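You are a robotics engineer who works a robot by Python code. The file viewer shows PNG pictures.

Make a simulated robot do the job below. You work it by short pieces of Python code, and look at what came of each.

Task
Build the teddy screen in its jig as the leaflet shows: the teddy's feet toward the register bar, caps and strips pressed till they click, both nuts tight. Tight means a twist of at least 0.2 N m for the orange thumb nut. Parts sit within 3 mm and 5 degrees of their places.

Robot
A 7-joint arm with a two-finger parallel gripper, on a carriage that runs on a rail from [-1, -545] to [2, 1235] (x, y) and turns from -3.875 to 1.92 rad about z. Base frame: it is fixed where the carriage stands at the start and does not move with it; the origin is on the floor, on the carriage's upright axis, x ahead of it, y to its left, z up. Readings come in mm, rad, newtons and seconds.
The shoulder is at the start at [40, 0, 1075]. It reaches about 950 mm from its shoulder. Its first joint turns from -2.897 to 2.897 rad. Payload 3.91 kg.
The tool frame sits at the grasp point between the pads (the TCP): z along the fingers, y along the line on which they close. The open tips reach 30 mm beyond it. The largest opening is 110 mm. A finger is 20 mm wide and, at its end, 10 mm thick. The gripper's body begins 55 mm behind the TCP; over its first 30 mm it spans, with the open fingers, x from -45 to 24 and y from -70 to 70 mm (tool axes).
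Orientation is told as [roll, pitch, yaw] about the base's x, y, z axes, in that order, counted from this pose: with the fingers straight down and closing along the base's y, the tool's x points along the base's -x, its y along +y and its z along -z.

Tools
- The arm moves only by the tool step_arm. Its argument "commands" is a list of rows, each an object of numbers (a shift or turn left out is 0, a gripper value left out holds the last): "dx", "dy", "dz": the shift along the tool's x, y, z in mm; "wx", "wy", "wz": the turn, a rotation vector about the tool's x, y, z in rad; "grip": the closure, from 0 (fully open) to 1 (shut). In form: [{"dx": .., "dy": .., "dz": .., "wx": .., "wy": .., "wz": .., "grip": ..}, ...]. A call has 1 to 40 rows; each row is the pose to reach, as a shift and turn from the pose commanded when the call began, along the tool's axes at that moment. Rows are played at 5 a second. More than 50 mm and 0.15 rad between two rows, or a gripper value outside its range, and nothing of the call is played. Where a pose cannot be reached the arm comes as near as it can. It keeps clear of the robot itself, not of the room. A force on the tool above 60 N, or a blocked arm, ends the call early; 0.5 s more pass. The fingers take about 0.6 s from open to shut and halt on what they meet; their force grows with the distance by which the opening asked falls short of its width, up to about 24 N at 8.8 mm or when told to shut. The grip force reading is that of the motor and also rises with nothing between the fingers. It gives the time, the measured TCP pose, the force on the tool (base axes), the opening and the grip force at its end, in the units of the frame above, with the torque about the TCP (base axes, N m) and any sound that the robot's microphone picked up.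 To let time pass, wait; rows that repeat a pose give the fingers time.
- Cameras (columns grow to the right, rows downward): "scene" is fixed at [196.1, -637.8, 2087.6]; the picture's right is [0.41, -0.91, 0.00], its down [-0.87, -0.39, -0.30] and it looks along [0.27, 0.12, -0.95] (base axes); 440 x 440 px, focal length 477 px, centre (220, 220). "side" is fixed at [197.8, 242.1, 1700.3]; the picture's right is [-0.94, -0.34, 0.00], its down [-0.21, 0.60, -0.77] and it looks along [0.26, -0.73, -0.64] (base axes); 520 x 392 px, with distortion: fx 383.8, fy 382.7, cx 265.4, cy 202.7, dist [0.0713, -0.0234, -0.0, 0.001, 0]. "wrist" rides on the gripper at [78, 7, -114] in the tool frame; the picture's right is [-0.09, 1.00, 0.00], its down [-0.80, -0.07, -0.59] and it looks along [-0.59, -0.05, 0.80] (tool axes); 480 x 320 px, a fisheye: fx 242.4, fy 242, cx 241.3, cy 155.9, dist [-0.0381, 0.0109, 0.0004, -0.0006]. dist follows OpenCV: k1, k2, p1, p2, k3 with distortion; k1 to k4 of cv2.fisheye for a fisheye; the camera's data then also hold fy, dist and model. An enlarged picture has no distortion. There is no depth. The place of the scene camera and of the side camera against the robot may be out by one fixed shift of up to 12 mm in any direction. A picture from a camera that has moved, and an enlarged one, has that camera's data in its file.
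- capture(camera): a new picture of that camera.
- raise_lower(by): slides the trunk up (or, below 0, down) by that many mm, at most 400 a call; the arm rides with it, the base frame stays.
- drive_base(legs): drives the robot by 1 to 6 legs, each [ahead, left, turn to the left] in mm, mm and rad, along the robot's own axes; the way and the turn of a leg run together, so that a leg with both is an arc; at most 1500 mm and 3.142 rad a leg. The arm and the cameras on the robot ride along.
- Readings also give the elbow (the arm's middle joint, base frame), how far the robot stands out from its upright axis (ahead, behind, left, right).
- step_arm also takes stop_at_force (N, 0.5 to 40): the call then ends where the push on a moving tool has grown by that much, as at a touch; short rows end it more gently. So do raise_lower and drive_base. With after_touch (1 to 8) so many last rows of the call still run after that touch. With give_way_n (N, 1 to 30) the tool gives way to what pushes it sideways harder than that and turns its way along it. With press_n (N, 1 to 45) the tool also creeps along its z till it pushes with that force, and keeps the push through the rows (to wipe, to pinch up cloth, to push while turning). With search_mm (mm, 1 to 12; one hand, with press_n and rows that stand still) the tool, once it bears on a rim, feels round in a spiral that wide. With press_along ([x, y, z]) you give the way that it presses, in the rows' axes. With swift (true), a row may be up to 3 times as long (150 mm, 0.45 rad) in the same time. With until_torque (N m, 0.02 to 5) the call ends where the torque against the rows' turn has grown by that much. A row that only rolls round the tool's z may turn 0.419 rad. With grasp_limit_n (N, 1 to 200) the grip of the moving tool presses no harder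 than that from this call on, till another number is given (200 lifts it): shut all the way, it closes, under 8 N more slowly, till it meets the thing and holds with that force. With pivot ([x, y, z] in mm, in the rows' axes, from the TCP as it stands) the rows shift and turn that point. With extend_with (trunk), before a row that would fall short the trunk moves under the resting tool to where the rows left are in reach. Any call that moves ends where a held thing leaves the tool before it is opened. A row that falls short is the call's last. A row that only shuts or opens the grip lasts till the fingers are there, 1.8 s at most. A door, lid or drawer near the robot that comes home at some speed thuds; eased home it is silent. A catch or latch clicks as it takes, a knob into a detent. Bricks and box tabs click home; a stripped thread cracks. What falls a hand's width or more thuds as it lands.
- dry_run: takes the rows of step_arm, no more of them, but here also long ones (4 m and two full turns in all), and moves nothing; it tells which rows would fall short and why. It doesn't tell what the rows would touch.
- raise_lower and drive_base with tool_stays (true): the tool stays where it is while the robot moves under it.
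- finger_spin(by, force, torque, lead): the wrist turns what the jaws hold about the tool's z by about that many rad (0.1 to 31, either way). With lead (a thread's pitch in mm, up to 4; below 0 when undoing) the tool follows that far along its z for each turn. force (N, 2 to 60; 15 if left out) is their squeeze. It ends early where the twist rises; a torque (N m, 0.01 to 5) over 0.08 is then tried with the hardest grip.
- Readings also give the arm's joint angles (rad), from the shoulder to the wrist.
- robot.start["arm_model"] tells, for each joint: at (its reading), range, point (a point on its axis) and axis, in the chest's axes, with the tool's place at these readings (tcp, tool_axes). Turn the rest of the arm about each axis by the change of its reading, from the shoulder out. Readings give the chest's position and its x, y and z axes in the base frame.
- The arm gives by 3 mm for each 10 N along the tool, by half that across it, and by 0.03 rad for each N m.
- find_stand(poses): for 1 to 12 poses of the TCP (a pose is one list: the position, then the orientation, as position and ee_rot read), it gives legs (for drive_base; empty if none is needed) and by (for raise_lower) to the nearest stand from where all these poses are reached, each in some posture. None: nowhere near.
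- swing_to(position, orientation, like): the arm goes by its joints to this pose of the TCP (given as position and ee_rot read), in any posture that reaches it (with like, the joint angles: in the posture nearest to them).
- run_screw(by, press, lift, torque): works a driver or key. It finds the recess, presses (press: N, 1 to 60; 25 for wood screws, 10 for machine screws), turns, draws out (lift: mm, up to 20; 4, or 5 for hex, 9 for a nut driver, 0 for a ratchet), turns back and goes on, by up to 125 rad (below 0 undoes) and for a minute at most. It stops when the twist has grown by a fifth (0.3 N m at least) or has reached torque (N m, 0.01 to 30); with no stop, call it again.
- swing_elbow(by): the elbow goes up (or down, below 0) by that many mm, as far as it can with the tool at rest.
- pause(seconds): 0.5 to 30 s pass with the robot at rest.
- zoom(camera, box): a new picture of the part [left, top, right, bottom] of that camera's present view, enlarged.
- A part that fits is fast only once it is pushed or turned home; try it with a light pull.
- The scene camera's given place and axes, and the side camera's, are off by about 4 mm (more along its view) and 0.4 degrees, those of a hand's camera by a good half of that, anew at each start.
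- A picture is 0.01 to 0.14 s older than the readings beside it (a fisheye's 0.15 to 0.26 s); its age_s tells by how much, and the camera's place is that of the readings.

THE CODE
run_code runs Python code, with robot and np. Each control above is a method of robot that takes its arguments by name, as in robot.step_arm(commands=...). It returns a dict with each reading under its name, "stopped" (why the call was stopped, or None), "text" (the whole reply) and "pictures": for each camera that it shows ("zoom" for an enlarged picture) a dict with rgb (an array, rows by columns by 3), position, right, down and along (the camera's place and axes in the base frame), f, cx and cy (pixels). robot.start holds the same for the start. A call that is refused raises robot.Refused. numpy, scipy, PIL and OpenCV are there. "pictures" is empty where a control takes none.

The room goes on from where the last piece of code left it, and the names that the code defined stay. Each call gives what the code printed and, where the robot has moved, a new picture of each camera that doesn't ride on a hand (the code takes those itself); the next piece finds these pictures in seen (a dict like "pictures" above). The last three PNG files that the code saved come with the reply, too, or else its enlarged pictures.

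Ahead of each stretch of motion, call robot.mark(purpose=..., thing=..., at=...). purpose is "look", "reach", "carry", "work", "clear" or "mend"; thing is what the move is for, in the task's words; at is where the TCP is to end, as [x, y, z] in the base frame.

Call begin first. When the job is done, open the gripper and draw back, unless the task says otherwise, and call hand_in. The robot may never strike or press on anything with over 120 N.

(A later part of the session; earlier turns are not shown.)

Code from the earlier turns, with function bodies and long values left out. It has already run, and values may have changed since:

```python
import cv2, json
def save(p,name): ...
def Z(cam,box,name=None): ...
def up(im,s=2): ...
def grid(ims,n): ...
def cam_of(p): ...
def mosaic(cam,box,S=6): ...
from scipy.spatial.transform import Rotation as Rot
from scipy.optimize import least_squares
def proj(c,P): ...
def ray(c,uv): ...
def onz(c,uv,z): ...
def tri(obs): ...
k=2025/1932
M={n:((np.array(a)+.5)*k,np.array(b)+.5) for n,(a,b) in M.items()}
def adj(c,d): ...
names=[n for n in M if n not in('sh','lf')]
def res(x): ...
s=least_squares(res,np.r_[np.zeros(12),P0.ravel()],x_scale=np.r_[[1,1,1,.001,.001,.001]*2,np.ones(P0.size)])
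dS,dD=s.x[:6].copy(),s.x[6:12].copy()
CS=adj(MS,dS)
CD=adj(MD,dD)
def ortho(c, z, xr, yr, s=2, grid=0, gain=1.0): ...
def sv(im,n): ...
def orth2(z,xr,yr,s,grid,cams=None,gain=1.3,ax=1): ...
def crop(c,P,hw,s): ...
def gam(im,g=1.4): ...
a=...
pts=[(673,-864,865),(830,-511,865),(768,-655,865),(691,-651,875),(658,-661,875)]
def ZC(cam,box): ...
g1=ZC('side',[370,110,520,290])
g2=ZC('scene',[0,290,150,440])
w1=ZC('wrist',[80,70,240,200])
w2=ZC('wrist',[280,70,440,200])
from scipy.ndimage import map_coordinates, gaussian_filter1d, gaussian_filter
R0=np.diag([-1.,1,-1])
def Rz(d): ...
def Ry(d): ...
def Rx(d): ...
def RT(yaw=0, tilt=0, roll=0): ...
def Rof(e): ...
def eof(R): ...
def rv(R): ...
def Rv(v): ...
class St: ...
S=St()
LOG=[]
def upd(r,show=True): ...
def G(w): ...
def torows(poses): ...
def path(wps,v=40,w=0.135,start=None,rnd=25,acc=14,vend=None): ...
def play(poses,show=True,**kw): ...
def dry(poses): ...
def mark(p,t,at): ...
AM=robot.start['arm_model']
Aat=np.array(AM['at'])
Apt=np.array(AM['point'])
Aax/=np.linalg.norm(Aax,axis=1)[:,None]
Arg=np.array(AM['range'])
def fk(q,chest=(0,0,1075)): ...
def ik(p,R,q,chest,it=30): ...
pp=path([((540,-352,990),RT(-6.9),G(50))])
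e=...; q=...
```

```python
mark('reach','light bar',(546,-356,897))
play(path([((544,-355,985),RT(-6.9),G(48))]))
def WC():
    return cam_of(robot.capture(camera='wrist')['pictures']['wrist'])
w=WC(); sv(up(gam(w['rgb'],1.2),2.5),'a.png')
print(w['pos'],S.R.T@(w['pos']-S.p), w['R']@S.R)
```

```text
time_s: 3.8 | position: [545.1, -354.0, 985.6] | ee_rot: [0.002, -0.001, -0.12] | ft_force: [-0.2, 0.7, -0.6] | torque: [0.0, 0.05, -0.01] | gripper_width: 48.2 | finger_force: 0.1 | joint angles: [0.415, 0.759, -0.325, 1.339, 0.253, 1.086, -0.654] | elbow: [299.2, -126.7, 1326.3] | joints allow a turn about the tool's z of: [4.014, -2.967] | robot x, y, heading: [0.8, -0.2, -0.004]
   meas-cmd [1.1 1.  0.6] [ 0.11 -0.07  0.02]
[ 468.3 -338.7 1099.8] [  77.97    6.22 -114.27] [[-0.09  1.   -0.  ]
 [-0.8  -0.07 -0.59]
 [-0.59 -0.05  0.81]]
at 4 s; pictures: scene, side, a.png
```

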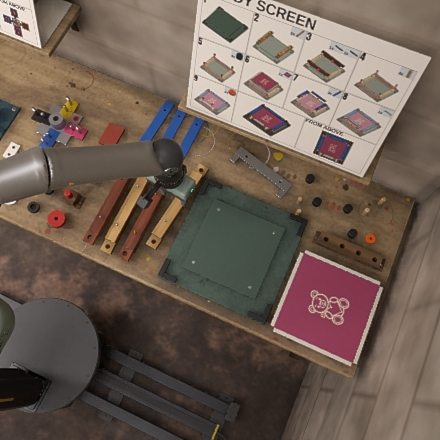

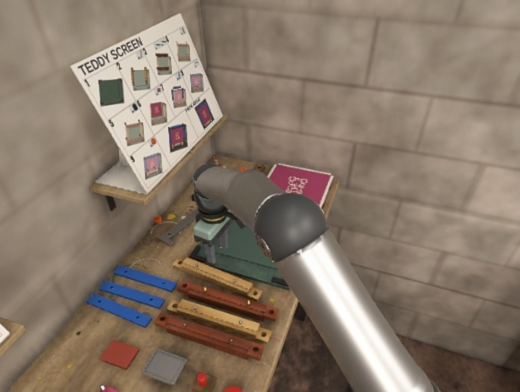

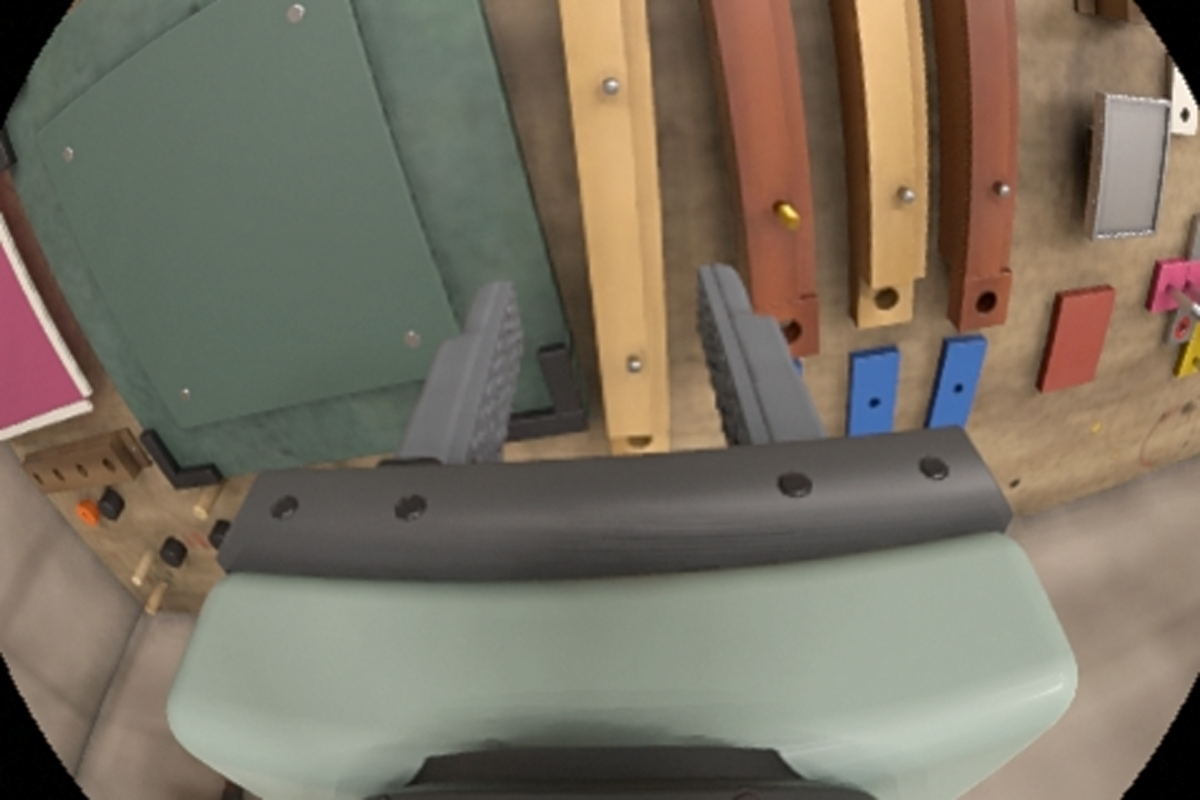

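```python
def findc(c,P,r,rng=3.0,pol=0,s=None,dbg=None,tol=0.8,n=np.array([0,0,1.]),arc=None):
    """find a circle (radius about r, level) near P; gives centre on that plane, radius, rms, share of inliers"""
    P=np.array(P,float); img=c['rgb'].astype(np.float32)
    e1=np.cross([0,1.,0],n); e1/=np.linalg.norm(e1); e2=np.cross(n,e1)
    an=np.arange(72)*np.pi/36
    if arc is not None: an=np.radians(np.linspace(arc[0],arc[1],72))
    s=10.; H=r+rng+3; g=np.arange(-H,H+1e-6,1/s)
    A,B=np.meshgrid(g,g,indexing='ij'); uv=proj(c,P+A[...,None]*e1+B[...,None]*e2)-.5
    O=cv2.remap(img,uv[...,0].astype(np.float32),uv[...,1].astype(np.float32),cv2.INTER_CUBIC)
    O=cv2.GaussianBlur(O,(0,0),1.5)
    gx=np.gradient(O,axis=0);gy=np.gradient(O,axis=1)
    def radg(x,y,ca,sa):
        xi=(x+H)*s; yi=(y+H)*s
        v=np.stack([map_coordinates(gx[...,j],[xi,yi],order=1)*ca+map_coordinates(gy[...,j],[xi,yi],order=1)*sa for j in range(3)],-1)
        return np.linalg.norm(v,axis=-1) if pol==0 else np.maximum(pol*v.sum(-1),0)
    ca,sa=np.cos(an),np.sin(an)
    o=np.arange(-rng,rng+1e-6,0.2); X,Y=np.meshgrid(o,o,indexing='ij')
    sc=np.sqrt(radg(X[...,None]+r*ca,Y[...,None]+r*sa,ca,sa)).mean(-1)
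    i=np.unravel_index(sc.argmax(),sc.shape); x=np.array([X[i],Y[i],r])
    for t in (tol,tol*.6):
        d=np.arange(-t,t+1e-6,0.04); rr=x[2]+d[:,None]
        gq=radg(x[0]+rr*ca,x[1]+rr*sa,ca,sa); j=gq.argmax(0); ok=(j>0)&(j<len(d)-1); rj=x[2]+d[j]
        ex=x[0]+rj*ca; ey=x[1]+rj*sa
        if ok.sum()<8: return None
        f=lambda p: np.r_[np.hypot(ex[ok]-p[0],ey[ok]-p[1])-p[2],(p[2]-r)*(1.0 if arc is None else 10)]
        so=least_squares(f,x,loss='cauchy',f_scale=0.12); x=so.x
    rs=np.abs(so.fun[:-1]); C=P+x[0]*e1+x[1]*e2
    if dbg is not None:
        im=gam(np.clip(O,0,255).astype(np.uint8)).copy()
        for a_,b_ in zip(x[0]+x[2]*ca[::3],x[1]+x[2]*sa[::3]): cv2.circle(im,(int(round((b_+H)*s)),int(round((a_+H)*s))),1,(0,255,0),-1)
        dbg.append(cv2.resize(im[::-1,::-1],(200,200)))
    return dict(P=C,r=x[2],rms=float(np.median(rs)),inl=float((rs<0.2).sum()/72),uv=proj(c,C))
def WZ(w,P,hw=40):
    u,v=proj(w,P); hh=hw*2/3
    u=np.clip(u,hw,480-hw); v=np.clip(v,hh,320-hh)
    return cam_of(Z('wrist',[float(u-hw),float(v-hh),float(u+hw),float(v+hh)]))
PW=dict(zip(names,s.x[12:].reshape(-1,3)))
RAD={n:(4.0 if n[:2]=='js' else 6.5 if n[0] in 'LD' else 3.8 if n[0]=='S' else 4 if n[0]=='R' else 7 ) for n in names if n[:2]=='js' or n[0] in 'LDSRr'}
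OBS={}; dbg=[]
for n,r_ in RAD.items():
    a=findc(CS,PW[n],r_,1.5,dbg=dbg); b=findc(CD,PW[n],r_,1.5,dbg=dbg)
    P,e=tri([(CS,a['uv']),(CD,b['uv'])]); OBS[n]=(a['uv'],b['uv'])
    print(n,P,e[0].round(2),'r',round(a['r'],2),round(b['r'],2),'inl',round(a['inl'],2),round(b['inl'],2))
sv(grid(dbg,8),'a.png')
```

```text
js1 [ 581.1  -462.89  874.47] 0.0 r 3.94 3.97 inl 0.99 0.74
js2 [ 580.61 -623.    874.72] 0.02 r 3.94 3.99 inl 1.0 0.76
js3 [ 420.71 -622.55  874.36] 0.06 r 3.83 3.99 inl 0.99 0.74
js4 [ 421.05 -462.34  874.4 ] 0.01 r 3.83 3.98 inl 1.0 0.89
L1a [ 666.58 -369.94  870.81] 0.01 r 6.53 6.51 inl 1.0 0.99
L1b [ 428.24 -341.53  870.74] 0.05 r 6.57 6.54 inl 1.0 1.0
D1a [ 606.46 -292.81  885.81] 0.04 r 6.62 6.52 inl 1.0 1.0
D1b [ 366.46 -291.81  885.84] 0.02 r 6.67 6.54 inl 1.0 1.0
L2a [ 606.61 -237.78  870.84] 0.05 r 6.55 6.55 inl 1.0 1.0
L2b [ 366.54 -236.79  871.  ] 0.03 r 6.57 6.55 inl 1.0 1.0
D2a [ 607.63 -187.04  885.91] 0.13 r 6.51 6.51 inl 0.89 1.0
D2b [ 367.6  -187.01  885.97] 0.05 r 6.67 6.56 inl 0.93 1.0
S1a [ 794.2  -296.18  863.81] 0.14 r 3.73 3.7 inl 0.97 0.93
S1b [ 674.24 -294.7   863.86] 0.02 r 3.77 3.75 inl 1.0 0.99
S2a [ 796.56 -238.46  863.74] 0.12 r 3.73 3.72 inl 1.0 0.97
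S2b [ 676.7  -237.99  863.66] 0.02 r 3.76 3.73 inl 1.0 0.96
S3a [ 798.29 -191.6   863.67] 0.08 r 3.72 3.74 inl 0.96 0.97
S3b [ 678.74 -182.1   863.69] 0.03 r 3.76 3.73 inl 1.0 0.92
Ra [ 759.9  -467.72  864.21] 0.29 r 3.72 4.09 inl 1.0 0.54
Rb [ 727.09 -583.12  864.34] 0.23 r 3.78 4.12 inl 1.0 0.65
r1 [ 620.5  -755.88  873.76] 0.01 r 6.88 6.87 inl 1.0 0.94
r2 [ 620.38 -800.93  873.79] 0.02 r 6.88 6.83 inl 1.0 0.94
r3 [ 620.27 -845.96  873.92] 0.02 r 6.87 6.85 inl 1.0 0.86
r4 [ 620.14 -891.03  873.98] 0.02 r 6.88 6.89 inl 1.0 0.92
at 4 s; pictures: a.png
```

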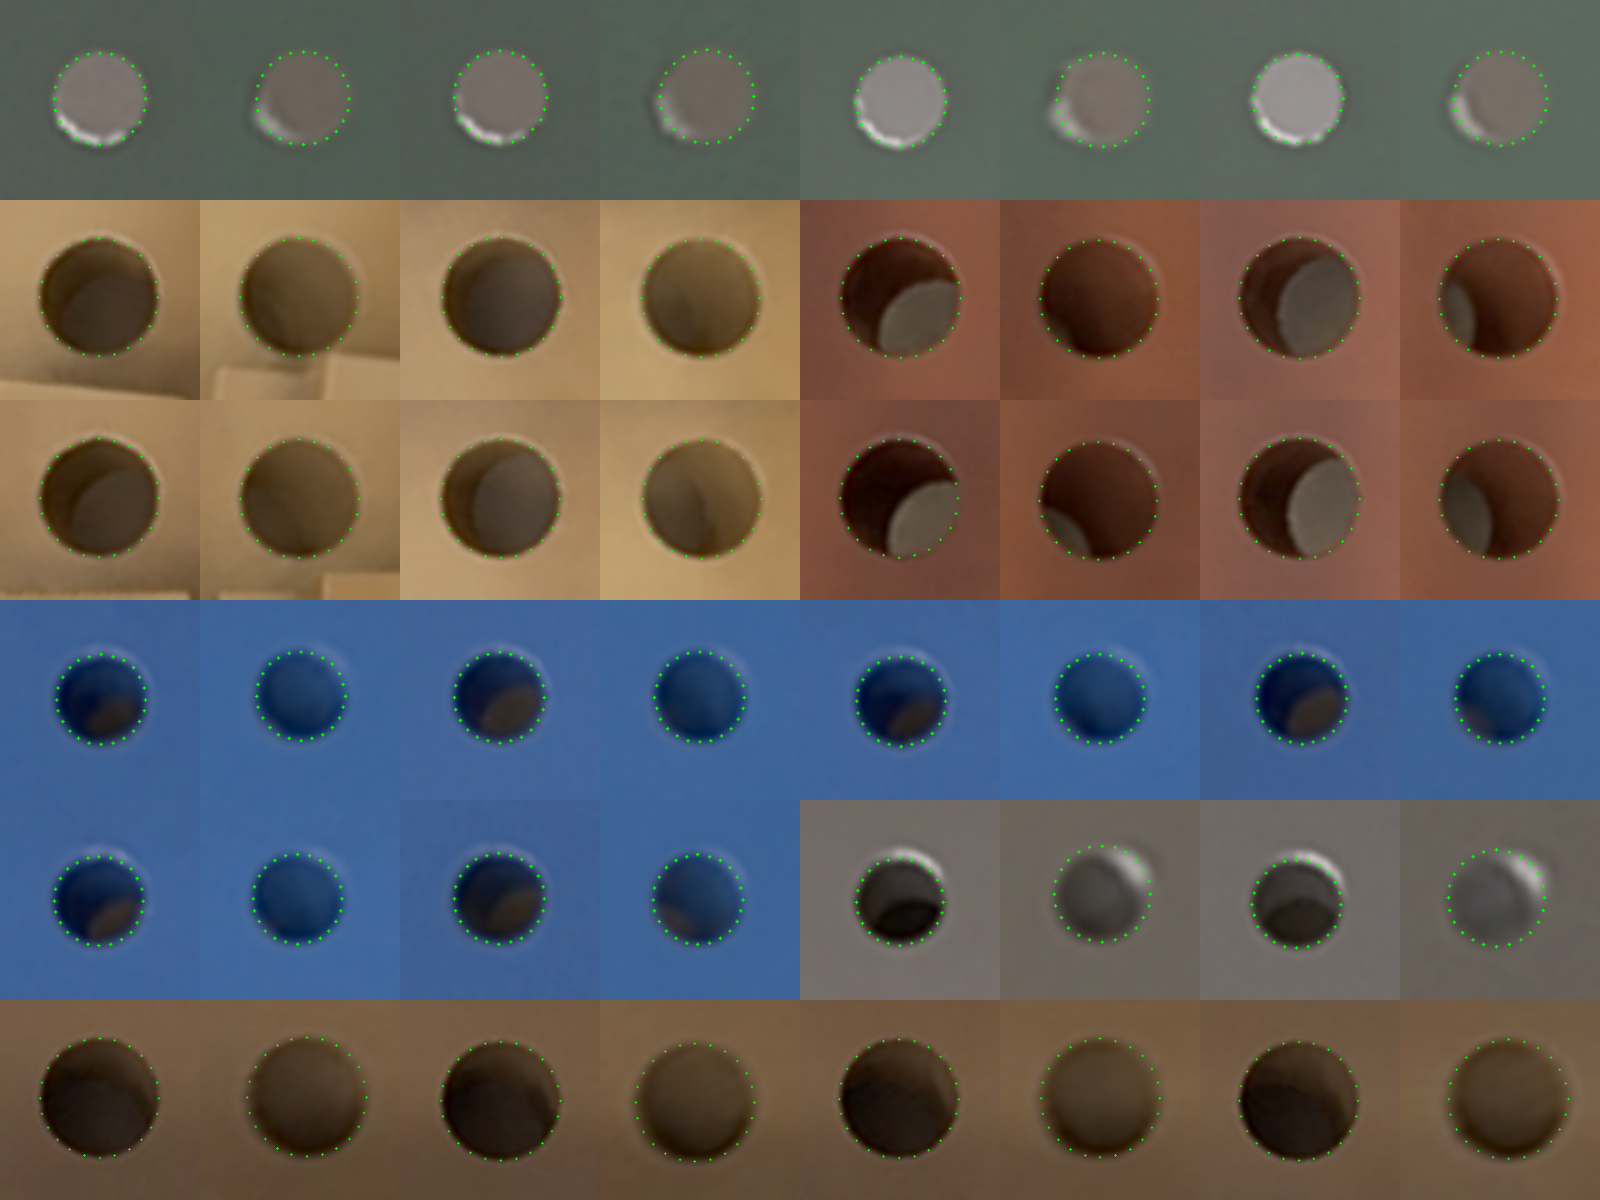

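```python
LM={n:tri([(CS,a),(CD,b)])[0] for n,(a,b) in OBS.items()}
for n in('js1','js2','js3','js4'): LM[n][2]=874.4
def pnp(obs,d0=np.zeros(6),prior=None):
    # obs: list of (cam, uv, P); all cams share one pose
    def f(d):
        r=[ (proj(adj(c,d),P)-uv)*np.linalg.norm(P-c['pos'])/c['f']*np.cos(np.arctan(np.hypot((uv[0]-c['cx'])/c['f'],(uv[1]-c['cy'])/c['f'])))**(0 if c.get('model') else 1.5) for c,uv,P in obs]
        if prior is not None: r+= [(d[:3]-d0[:3])/prior[0]*0.1,(d[3:]-d0[3:])/prior[1]*0.1]
        return np.concatenate(r)
    so=least_squares(f,d0,x_scale=[1,1,1,.005,.005,.005],loss='soft_l1',f_scale=.2); return so.x,so.fun[:2*len(obs)].reshape(-1,2)
man={'js1':(412,338),'js2':(185,393),'js3':(68,154),'js4':(296,12),'L2a':(886,298),'D2a':(986,301),'S2b':(874,402),'S3b':(958,388)}
d,e=pnp([(w,(np.array(uv)+.5)/2.5,LM[n]) for n,uv in man.items()]); print(d[:3],np.degrees(d[3:]),e.T)
dbg=[];obs=[];used=[]
for n in list(man)+['r1','r2']:
    z=WZ(adj(w,d),LM[n]); a=findc(adj(z,d),LM[n],RAD[n],2,dbg=dbg)
    if a and a['inl']>.6: obs.append((z,a['uv'],LM[n])); used.append(n)
    print(n,z['f'],a and (a['P']-LM[n],a['r'],a['inl']))
d,e=pnp(obs,d); print(d[:3],np.degrees(d[3:]));print(used,e.T)
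sv(grid(dbg,5),'a.png')
VIEWS=[dict(p=S.p.copy(),R=S.R.copy(),cam=adj(w,np.zeros(6)),camW=adj(w,d),obs=obs,cp=S.cp.copy(),cR=S.cR.copy())]
g1=ZC('side',[170,160,290,280]); g2=ZC('scene',[125,125,215,215]); sv(up(gam(g1['rgb']),2.5),'b.png'); sv(up(gam(g2['rgb']),2.2),'c.png')
```

```text
[-8.22 -7.69  9.32] [-0.08  0.13 -0.03] [[-0.01  0.12  0.09 -0.23  0.15  0.1  -0.09 -0.22]
 [ 0.07  0.33 -0.66 -0.   -0.15  0.06 -0.02 -0.  ]]
js1 1253.2 (array([ 0.73, -0.48,  0.  ]), np.float64(3.9654434937606906), 1.0)
js2 775.4 (array([ 0.88, -1.18,  0.  ]), np.float64(3.991067845169067), 0.8888888888888888)
js3 267.6 (array([-0.03, -1.58,  0.  ]), np.float64(4.064616594366898), 0.8888888888888888)
js4 754.5 (array([ 0.12, -0.7 ,  0.  ]), np.float64(3.907788768642406), 1.0)
L2a 1048.8 (array([ 0.61, -0.07,  0.  ]), np.float64(6.593395979746221), 0.9861111111111112)
D2a 815.4 (array([ 0.68, -0.07,  0.  ]), np.float64(6.568795977581289), 1.0)
S2b 1117.7 (array([ 0.67, -0.03,  0.  ]), np.float64(3.770260610247272), 1.0)
S3b 931.8 (array([ 0.67, -0.01,  0.  ]), np.float64(3.771087205305532), 0.9861111111111112)
r1 550.3 (array([ 0.91, -1.73,  0.  ]), np.float64(6.92451960434481), 0.9583333333333334)
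r2 525.4 (array([ 0.98, -1.99,  0.  ]), np.float64(6.934360074176269), 0.9305555555555556)
[-9.27 -7.78  8.38] [-0.02 -0.03 -0.02]
['js1', 'js2', 'js3', 'js4', 'L2a', 'D2a', 'S2b', 'S3b', 'r1', 'r2'] [[-0.04 -0.07  0.04  0.02  0.08  0.15 -0.06 -0.05 -0.   -0.04]
 [ 0.01 -0.07  0.13  0.06  0.04 -0.   -0.04 -0.06 -0.01 -0.03]]
at 4 s; pictures: a.png, b.png, c.png
```

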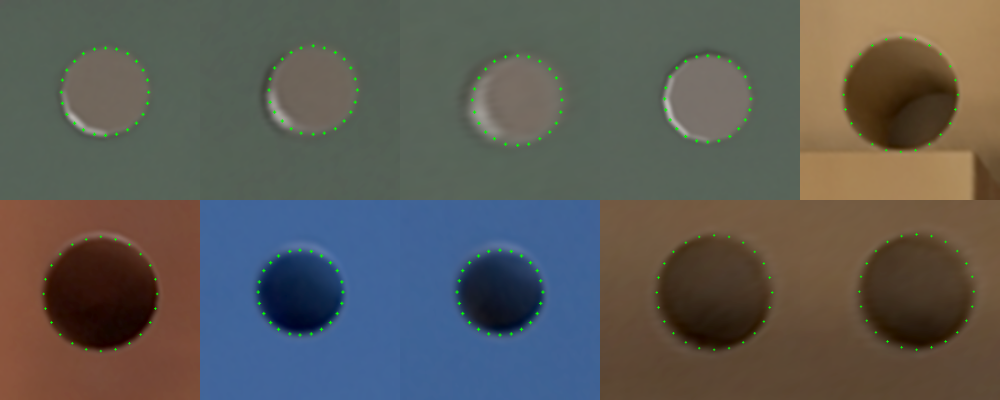

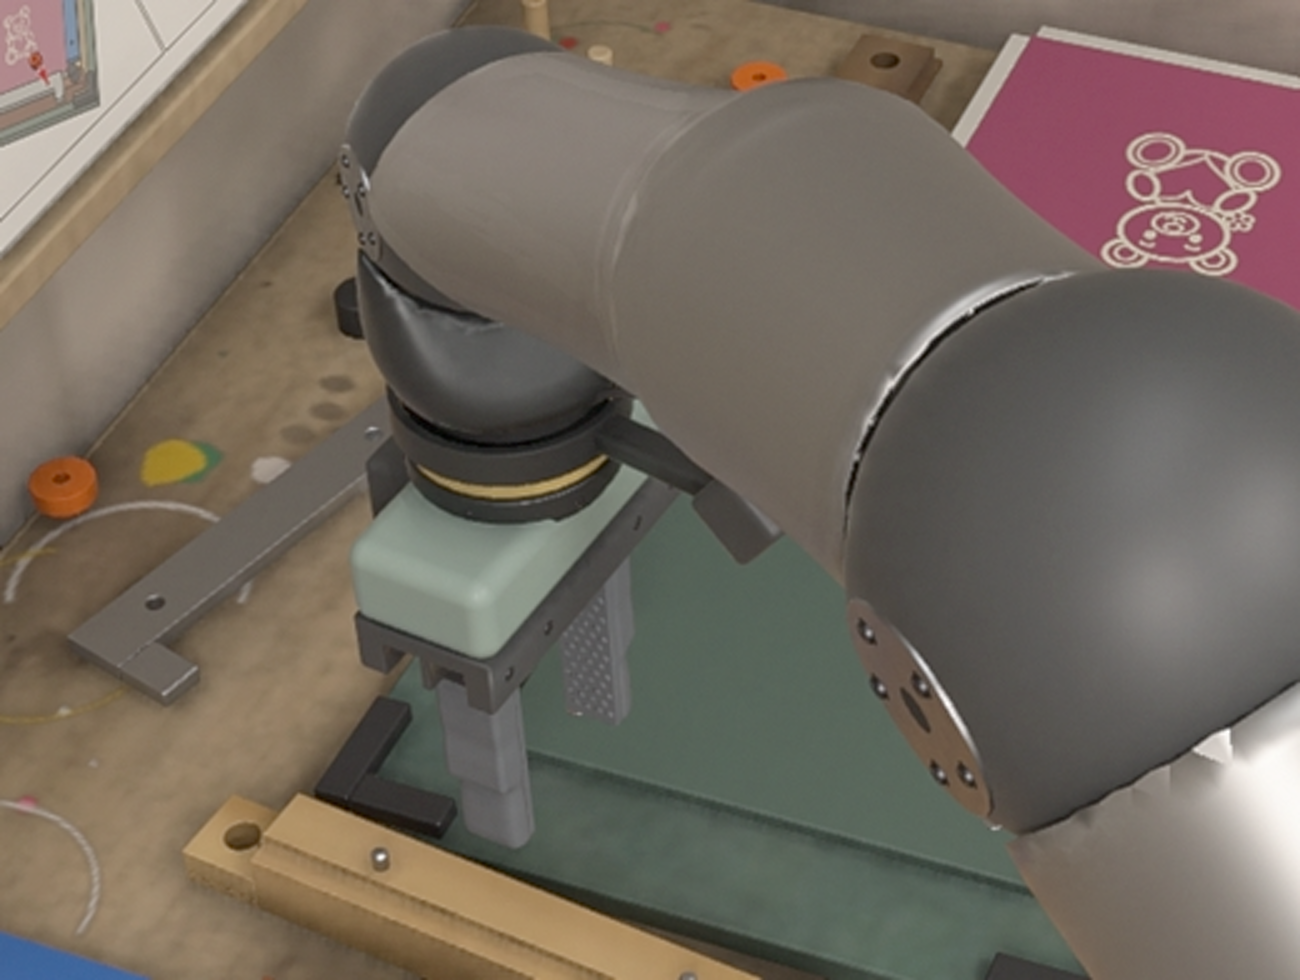

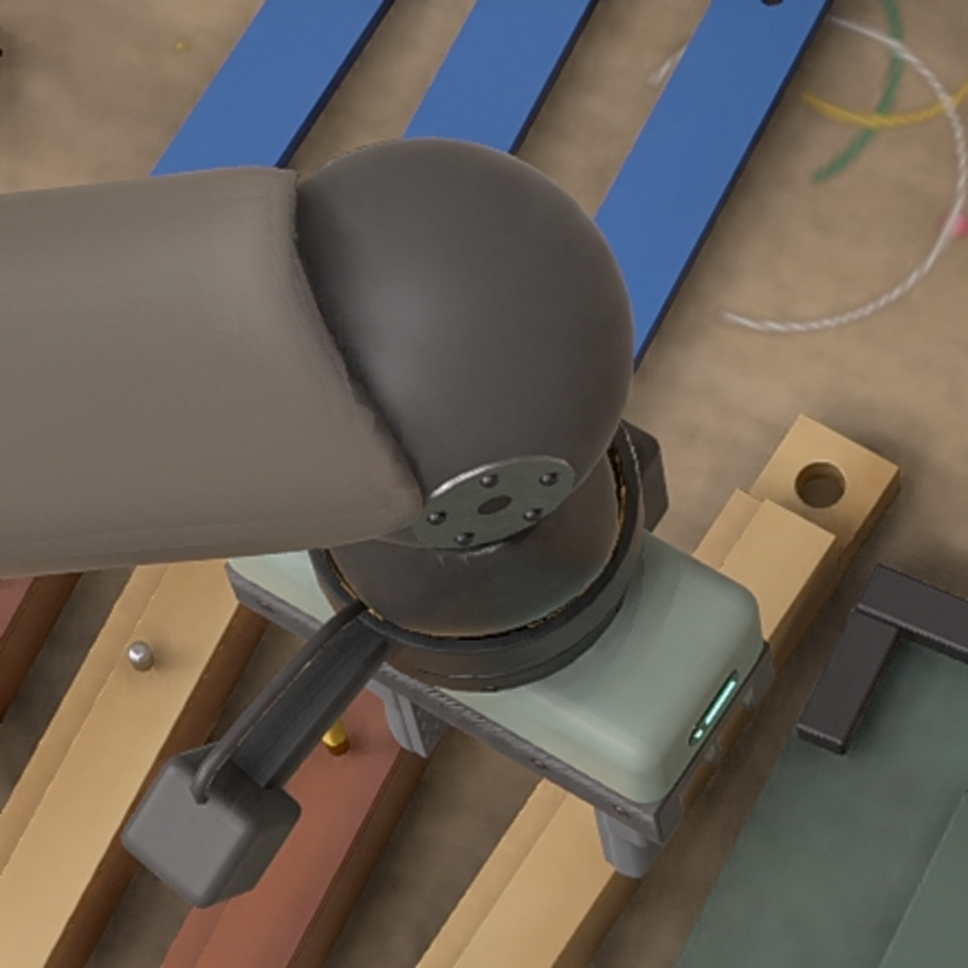

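```python
def box_edges(lo,hi):
    c=np.array([[x,y,z] for x in(lo[0],hi[0]) for y in(lo[1],hi[1]) for z in(lo[2],hi[2])],float)
    return [(c[i],c[j]) for i in range(8) for j in range(i+1,8) if (c[i]!=c[j]).sum()==1]
def draw(c,edges,p=np.zeros(3),R=np.eye(3),col=(0,255,0),im=None,g=1.3):
    im=gam(c['rgb'],g).copy() if im is None else im
    for a,b in edges:
        ts=np.linspace(0,1,8)[:,None]; uv=proj(c,p+(a+(b-a)*ts)@R.T)-.5
        if np.abs(uv).max()>2e4: continue
        cv2.polylines(im,[np.round(uv*16).astype(np.int32)],False,col,1,cv2.LINE_AA,4)
    return im
def circ_edges(C,r,n=24):
    a=np.linspace(0,2*np.pi,n+1); P=np.array(C)+r*np.c_[np.cos(a),np.sin(a),a*0]; return list(zip(P[:-1],P[1:]))
def finger_edges(wd):
    E=[]
    for sg in(1,-1):
        E+=box_edges((-10,sg*wd/2,5),(10,sg*(wd/2+10),30))
    return E
def FZ(cam,P,hw=None):
    base=cam_of(robot.start['pictures'][cam]); base=adj(base,dS if cam=='scene' else dD)
    u,v=proj(base,P); W_,H_=(440,440) if cam=='scene' else (520,392)
    hw=hw or W_/12; hh=hw*H_/W_
    u=np.clip(u,hw,W_-hw); v=np.clip(v,hh,H_-hh)
    return ZC(cam,[u-hw,v-hh,u+hw,v+hh])
T=np.array([-9.27,-7.78,8.38])  # W = base + T
tipW=S.p+S.R@[0,0,20]+T
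a=crop(FZ('side',tipW),tipW,130,4); b=crop(FZ('scene',tipW),tipW,130,4)
E=finger_edges(48.2)
sv(np.hstack([draw(a,E,S.p+T,S.R),draw(b,E,S.p+T,S.R)]),'a.png')
z1=WZ(w,S.p+S.R@[0,-27,20]); z2=WZ(w,S.p+S.R@[0,27,20])
z1=crop(z1,S.p+S.R@[0,-27,20],150,3); z2=crop(z2,S.p+S.R@[0,27,20],150,3)
sv(np.hstack([draw(z1,E,S.p,S.R),draw(z2,E,S.p,S.R)]),'b.png')
E2=E+box_edges((-24,-73,-112),(24,73,-55))+box_edges((-52,-20,-125),(-24,20,-75))+[(np.array([0,0,-205.]),np.array([0,0,-135.]))]+circ_edges((0,0,-130),42)
camR=w['R']@S.R; camP=np.array([78,6.2,-114.2])
E2+=[(camP+a_@camR,camP+b_@camR) for a_,b_ in box_edges((-13,-13,-28),(13,13,-2))]
wr=S.p+T-S.R[:,2]*205
ims=[]
for g in (g1,g2):
    c=crop(g,g['pos']+ray(g,(g['rgb'].shape[1]/2,g['rgb'].shape[0]/2))*1000,220,2); im=draw(c,E2,S.p+T,S.R)
    uv=proj(c,wr); cv2.circle(im,(int(uv[0]),int(uv[1])),int(c['f']*45/((wr-c['pos'])@c['R'][2])),(255,255,0),1); ims.append(im)
sv(np.hstack(ims),'c.png')
```

```text
at 4 s; pictures: b.png, c.png
```

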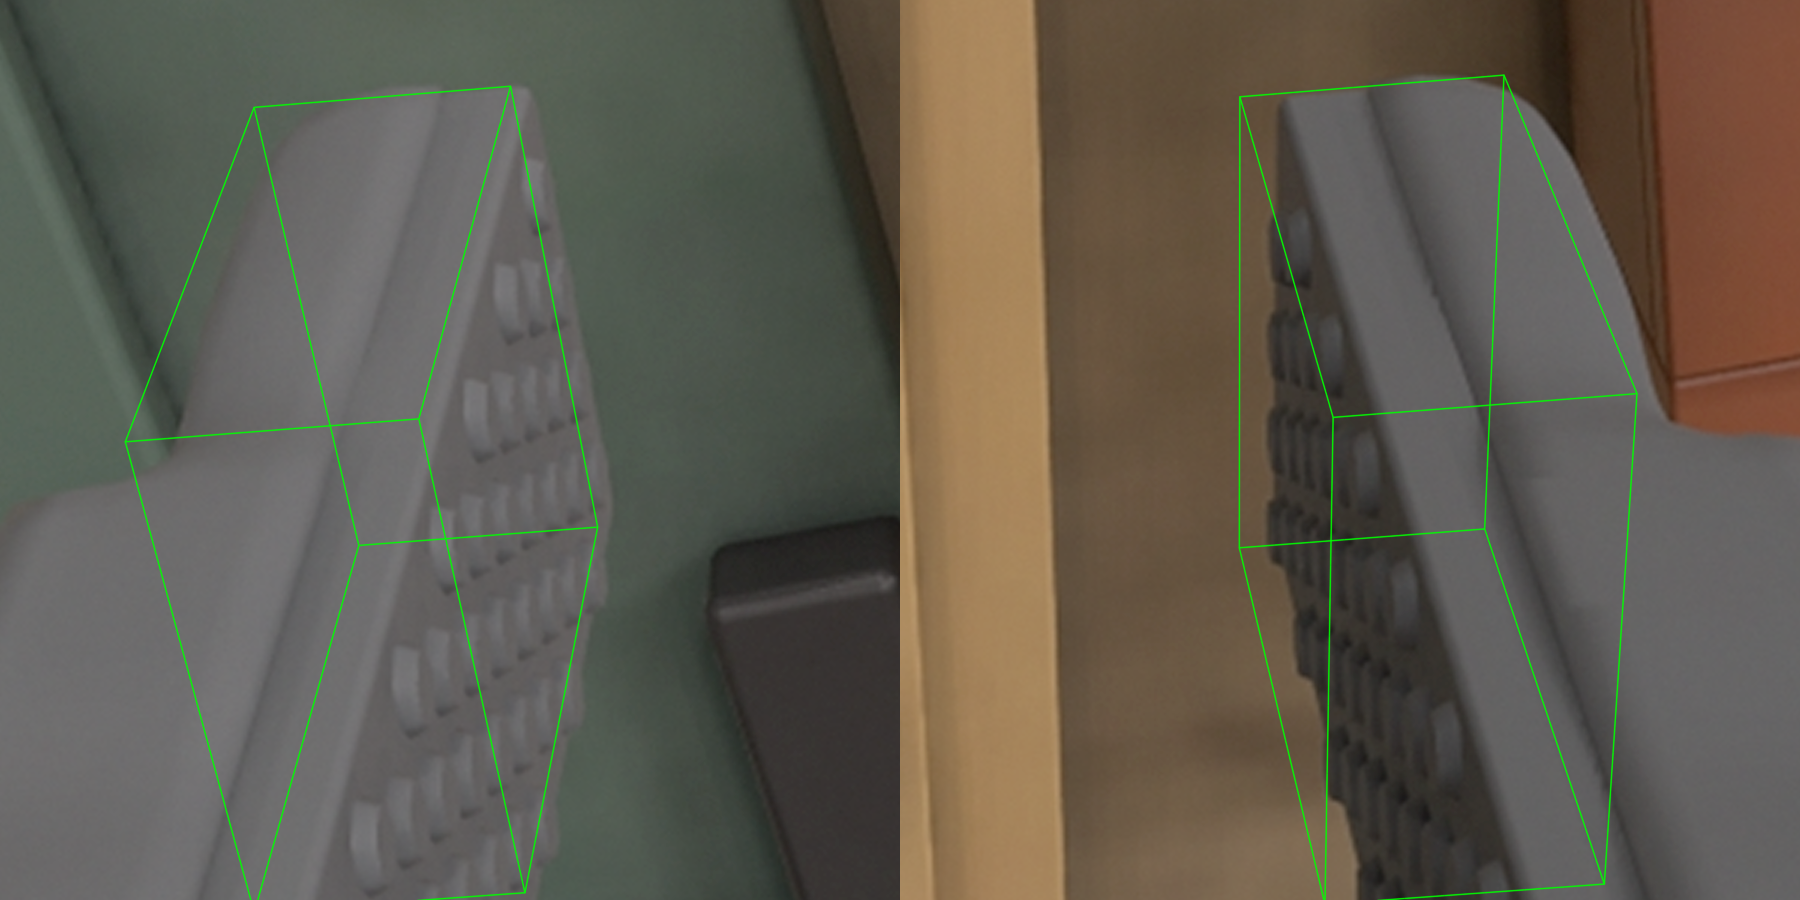

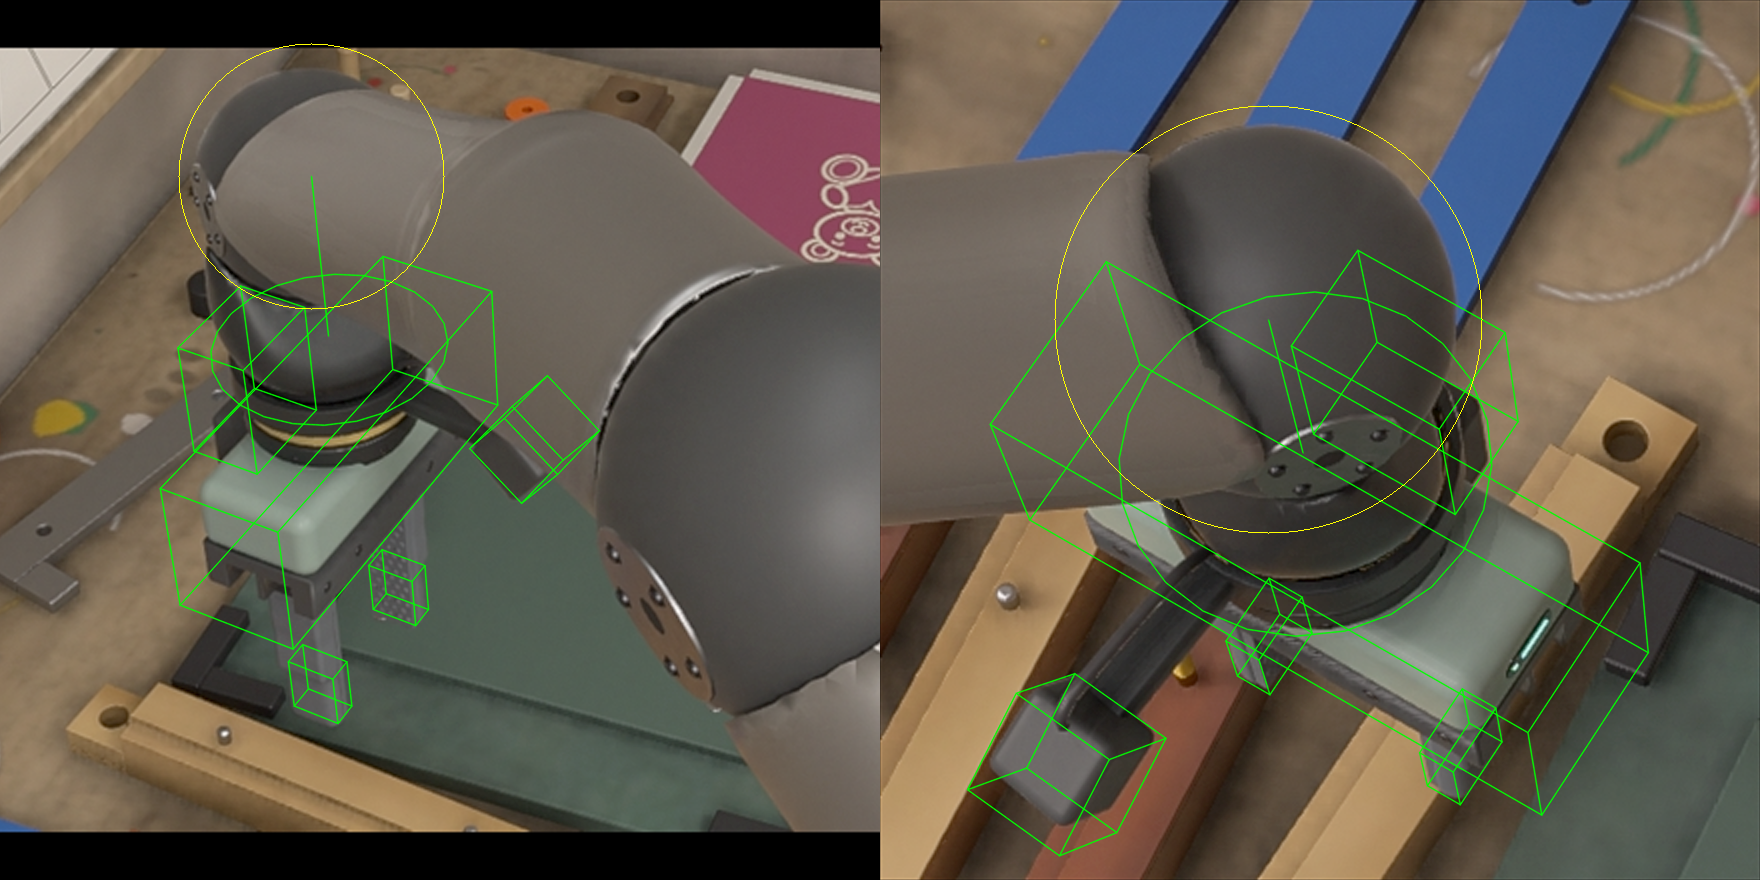

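View /workdir/runs/start0/a.png

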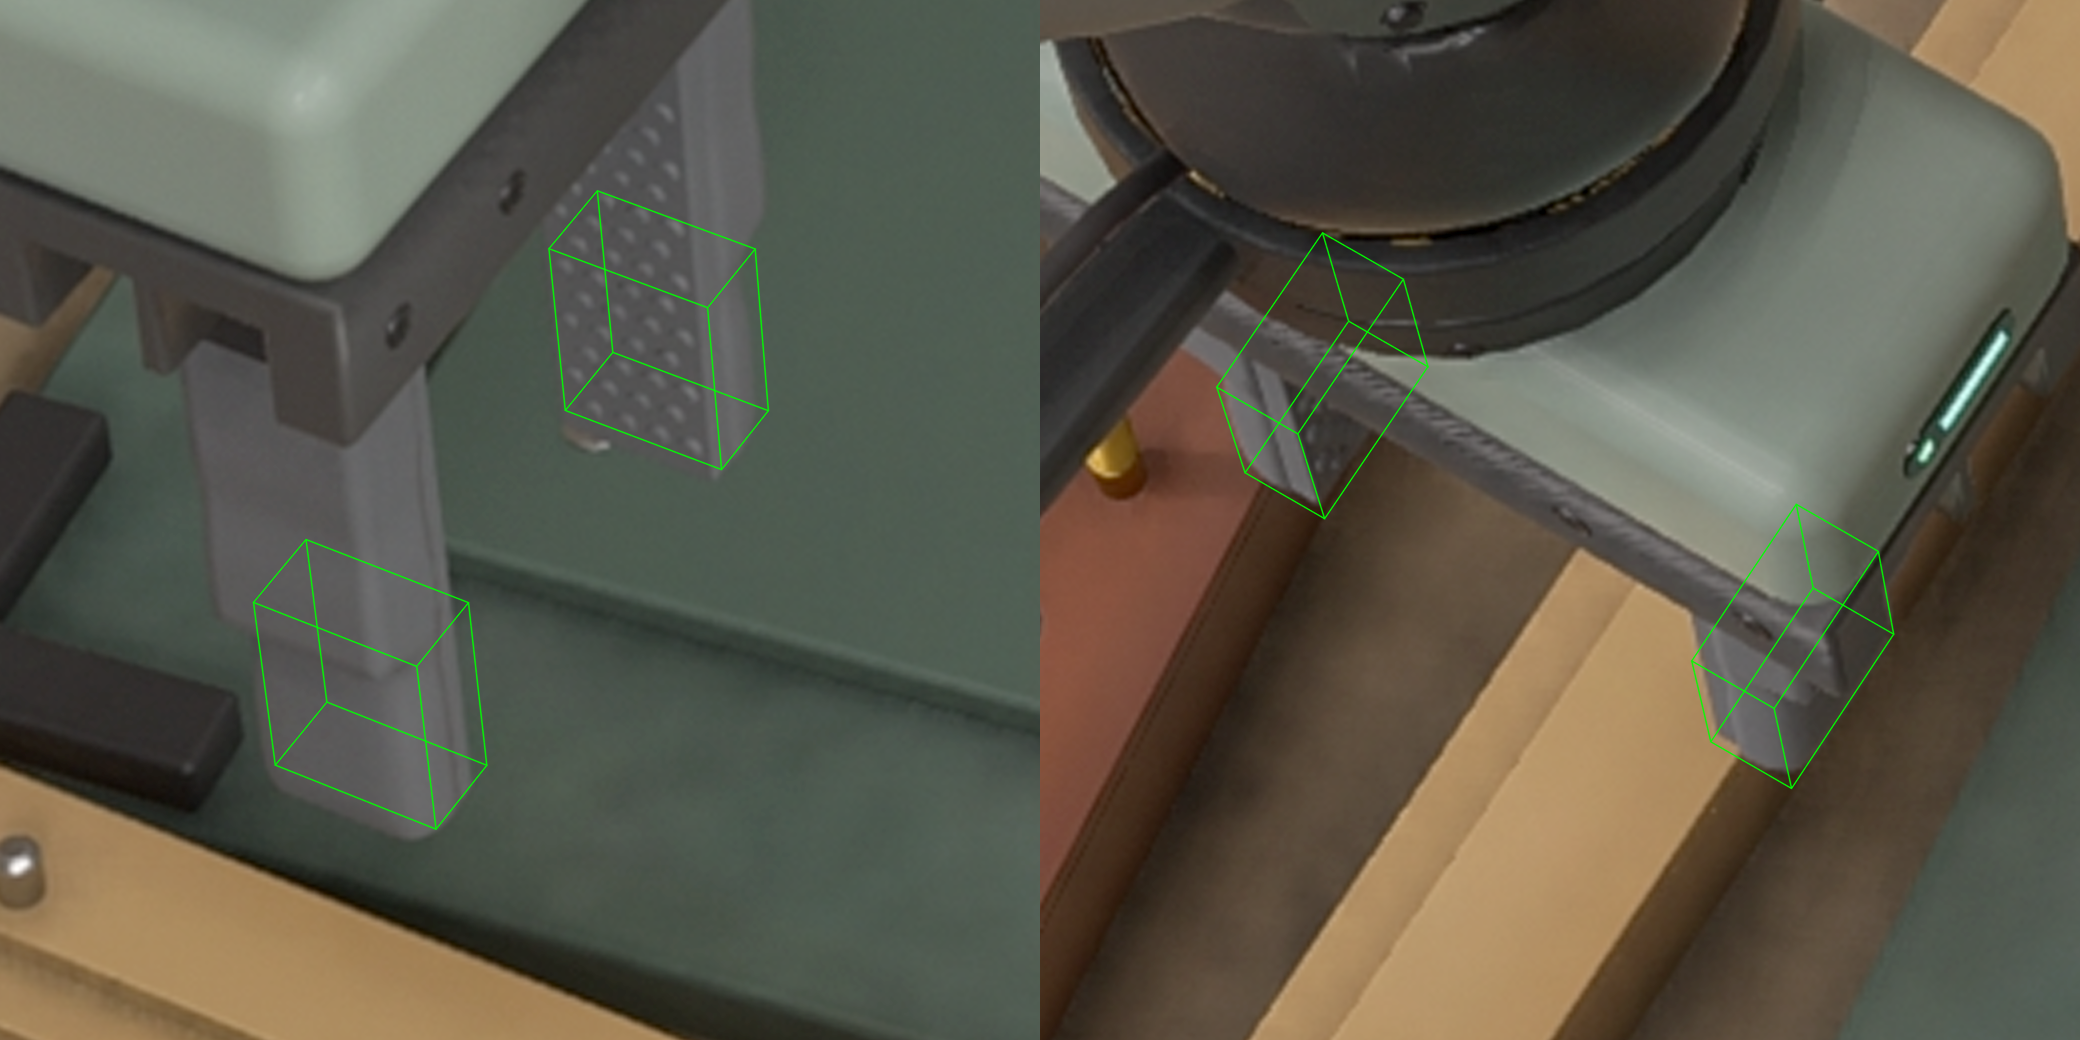

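```python
# mount nominal
MP0=np.array([78,6.2,-114.1]); U,_,Vt=np.linalg.svd(w['R']@S.R); MR0=U@Vt   # rows: cam axes in tool frame
C0=np.array([500,-500,900.])
def b2w(x,p,R):  # base -> W
    Q=Rv(x[3:6]); return C0+Q@(p-C0)+x[:3], Q@R
def w2b(x,p,R):
    Q=Rv(x[3:6]); return C0+Q.T@(np.array(p)-x[:3]-C0), Q.T@R
def mount(x): return MP0+x[6:9], MR0@Rv(x[9:12]).T
hw_=24.1+0.4
FO=[('fix',a,(718.5,478.5),(10,-hw_,30)),('fix',a,(566,422),(-10,-hw_,30)),('fix',b,(274.5,503.5),(10,hw_,30)),
    ('wr',z1,(530,88),(10,-hw_,30)),('wr',z1,(611,500),(-10,-hw_,30)),('wr',z2,(383,99),(10,hw_,30)),('wr',z2,(379,555),(-10,hw_,30))]
FO=[(t,{k_:v for k_,v in c.items() if k_!='rgb'},np.array(uv,float),np.array(P,float)) for t,c,uv,P in FO]
def toolW(v,x):
    mp,mR=mount(x); R=v['camW']['R'].T@mR; return v['camW']['pos']-R@mp,R
def calres(x):
    r=[x[3:6]/0.003,x[6:9]/2.5,x[9:12]/0.005]
    mp,mR=mount(x)
    for v in VIEWS:
        p,R=b2w(x,v['p'],v['R']); p2,R2=toolW(v,x)
        r+=[(p-p2)/0.35,rv(R@R2.T)/0.001]
    p0,Rt=toolW(VIEWS[0],x)
    for t,c,uv,P in FO:
        if t=='fix': PP=p0+Rt@P; r.append((proj(c,PP)-uv)*np.linalg.norm(PP-c['pos'])/c['f']/0.35)
        else:
            c2=dict(c,pos=mp,R=mR); r.append((proj(c2,P)-uv)*np.linalg.norm(P-mp)/c['f']/0.25)
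    return np.concatenate(r)
X=np.r_[T,np.zeros(9)]
def calib(show=True):
    global X
    so=least_squares(calres,X,x_scale=[1,1,1,.002,.002,.002]*2,loss='soft_l1',f_scale=2); X=so.x
    if show:
        print('T',X[:3],np.degrees(X[3:6]),'mount',X[6:9],np.degrees(X[9:]))
        for v in VIEWS[-6:]:
            p,R=b2w(X,v['p'],v['R']); p2,R2=toolW(v,X); print('  view-reading',p2-p,np.degrees(rv(R2@R.T)))
    return so
so=calib(); print(so.fun[-14:])
```

```text
T [-9.38 -6.46  7.69] [ 0.11  0.   -0.2 ] mount [ 0.3  -1.07 -0.55] [ 0.14 -0.05 -0.2 ]
  view-reading [-0.  0.  0.] [ 0.01  0.   -0.02]
[-0.49 -0.66 -1.57 -1.66  0.05  1.99  0.56 -1.1   1.04  3.53 -0.3  -0.53 -0.53 -1.59]
at 4 s; pictures: none, as the robot has not moved
```

```python
TZ=855.85
def nowW(): return b2w(X,S.p,S.R)
def goW(wps,keep=True,cur=None,show=True,kw={},dryrun=False,**pk):
    """wps: wanted true tool poses in the camera frame W; keep: carry the present (true - commanded) offset along"""
    if keep:
        pc,Rc=w2b(X,*(cur or nowW())); off=S.cp-pc; oR=S.cR@Rc.T
    else: off=np.zeros(3); oR=np.eye(3)
    L=[]
    for p,R,g in wps:
        pb,Rb=w2b(X,np.array(p,float),R); L.append((pb+off,oR@Rb,g))
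    pp=path(L,**pk)
    if dryrun: return pp
    return play(pp,show=show,**kw)
def grip(g,show=True,n=1,**kw): return play([(S.cp,S.cR,g)]*n,show=show,**kw)
def markW(pu,t,p): mark(pu,t,w2b(X,np.array(p,float),np.eye(3))[0])
def cyaw(a,b):
    d=LM[a]-LM[b]; return (LM[a]+LM[b])/2,np.degrees(np.arctan2(d[1],d[0]))
c,yw=cyaw('L1a','L1b'); print(c,yw)
markW('reach','light bar',(c[0],c[1],898))
goW([((c[0],c[1],945),RT(yw),G(42)),((c[0],c[1],898),RT(yw),G(42))],v=30,acc=10)
print(nowW()[0])
def view(lms,rng=2.0,add=True,dbg=None,verbose=True):
    w=WC(); p,R=nowW(); mp,mR=mount(X)
    pos=p+R@mp; Rc=mR@R.T; w0=adj(w,np.zeros(6))
    d=np.r_[pos-w['pos'],rv(Rc.T@w0['R'])]
    obs=[];used=[]
    for n in lms:
        cw=adj(w,d); uv=proj(cw,LM[n]); t=R.T@(LM[n]-p)
        if not(8<uv[0]<472 and 6<uv[1]<314) or np.hypot(uv[0]-241,uv[1]-156)>238: continue
        # hidden by the hand's body?
        k_=(-55-mp[2])/(t[2]-mp[2]) if t[2]>-55 else 1; h=mp+(t-mp)*k_
        if h[0]<25 and abs(h[1])<58: continue
        try: z=WZ(cw,LM[n])
        except robot.Refused as e_: continue
        a=findc(adj(z,d),LM[n],RAD[n],rng,dbg=dbg)
        if a and a['inl']>.75 and abs(a['r']-RAD[n])<.3: obs.append((z,a['uv'],LM[n].copy())); used.append(n)
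    d2=d
    if len(obs)>=2:
        d2,e=pnp(obs,d,prior=(0.7,0.002))
        if verbose: print('used',used,'res',np.abs(e).max().round(2))
    v=dict(p=S.p.copy(),R=S.R.copy(),camW=adj(w,d2),d=d2,w=w,obs=obs,cp=S.cp.copy(),cR=S.cR.copy(),n=len(obs))
    if add and len(obs)>=4: VIEWS.append(v); calib(False)
    v['tool']=toolW(v,X) if len(obs)>=2 else nowW()
    if verbose: print('tool by view',v['tool'][0],np.degrees(eof(v['tool'][1])),'by reading',nowW()[0],np.degrees(eof(nowW()[1])))
    return v
dbg=[]; v=view([n for n in LM if n[:2]!='L1' and n[0]!='R'],dbg=dbg); calib()
sv(up(gam(v['w']['rgb'],1.2),2),'a.png')
```

```text
[ 547.41 -355.74  870.78] -6.799767662235371
time_s: 5.5 | position: [554.8, -349.5, 890.2] | ee_rot: [-0.004, -0.006, -0.119] | ft_force: [0.3, -0.4, 0.0] | torque: [-0.04, -0.01, 0.02] | gripper_width: 41.5 | finger_force: 0.0 | joint angles: [0.405, 0.899, -0.314, 1.368, 0.309, 0.916, -0.674] | elbow: [329.6, -138.9, 1285.4] | joints allow a turn about the tool's z of: [4.014, -3.142] | robot x, y, heading: [0.8, -0.2, -0.004]
   meas-cmd [-0.36  0.59  0.77] [-0.05 -0.38 -0.2 ]
[ 545.94 -356.14  898.17]
used ['js2', 'D2a', 'S3b', 'r1'] res 0.11
tool by view [ 545.99 -356.67  898.82] [-0.2  -0.33 -7.09] by reading [ 545.97 -356.45  898.49] [-0.18 -0.35 -7.05]
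T [-9.44 -6.73  8.17] [ 0.05 -0.01 -0.23] mount [ 0.22 -1.17 -0.6 ] [ 0.1  -0.02 -0.19]
  view-reading [-0.02  0.22 -0.33] [ 0.03 -0.02  0.02]
  view-reading [ 0.02 -0.22  0.33] [-0.01  0.02 -0.04]
at 6 s; pictures: scene, side, a.png
```

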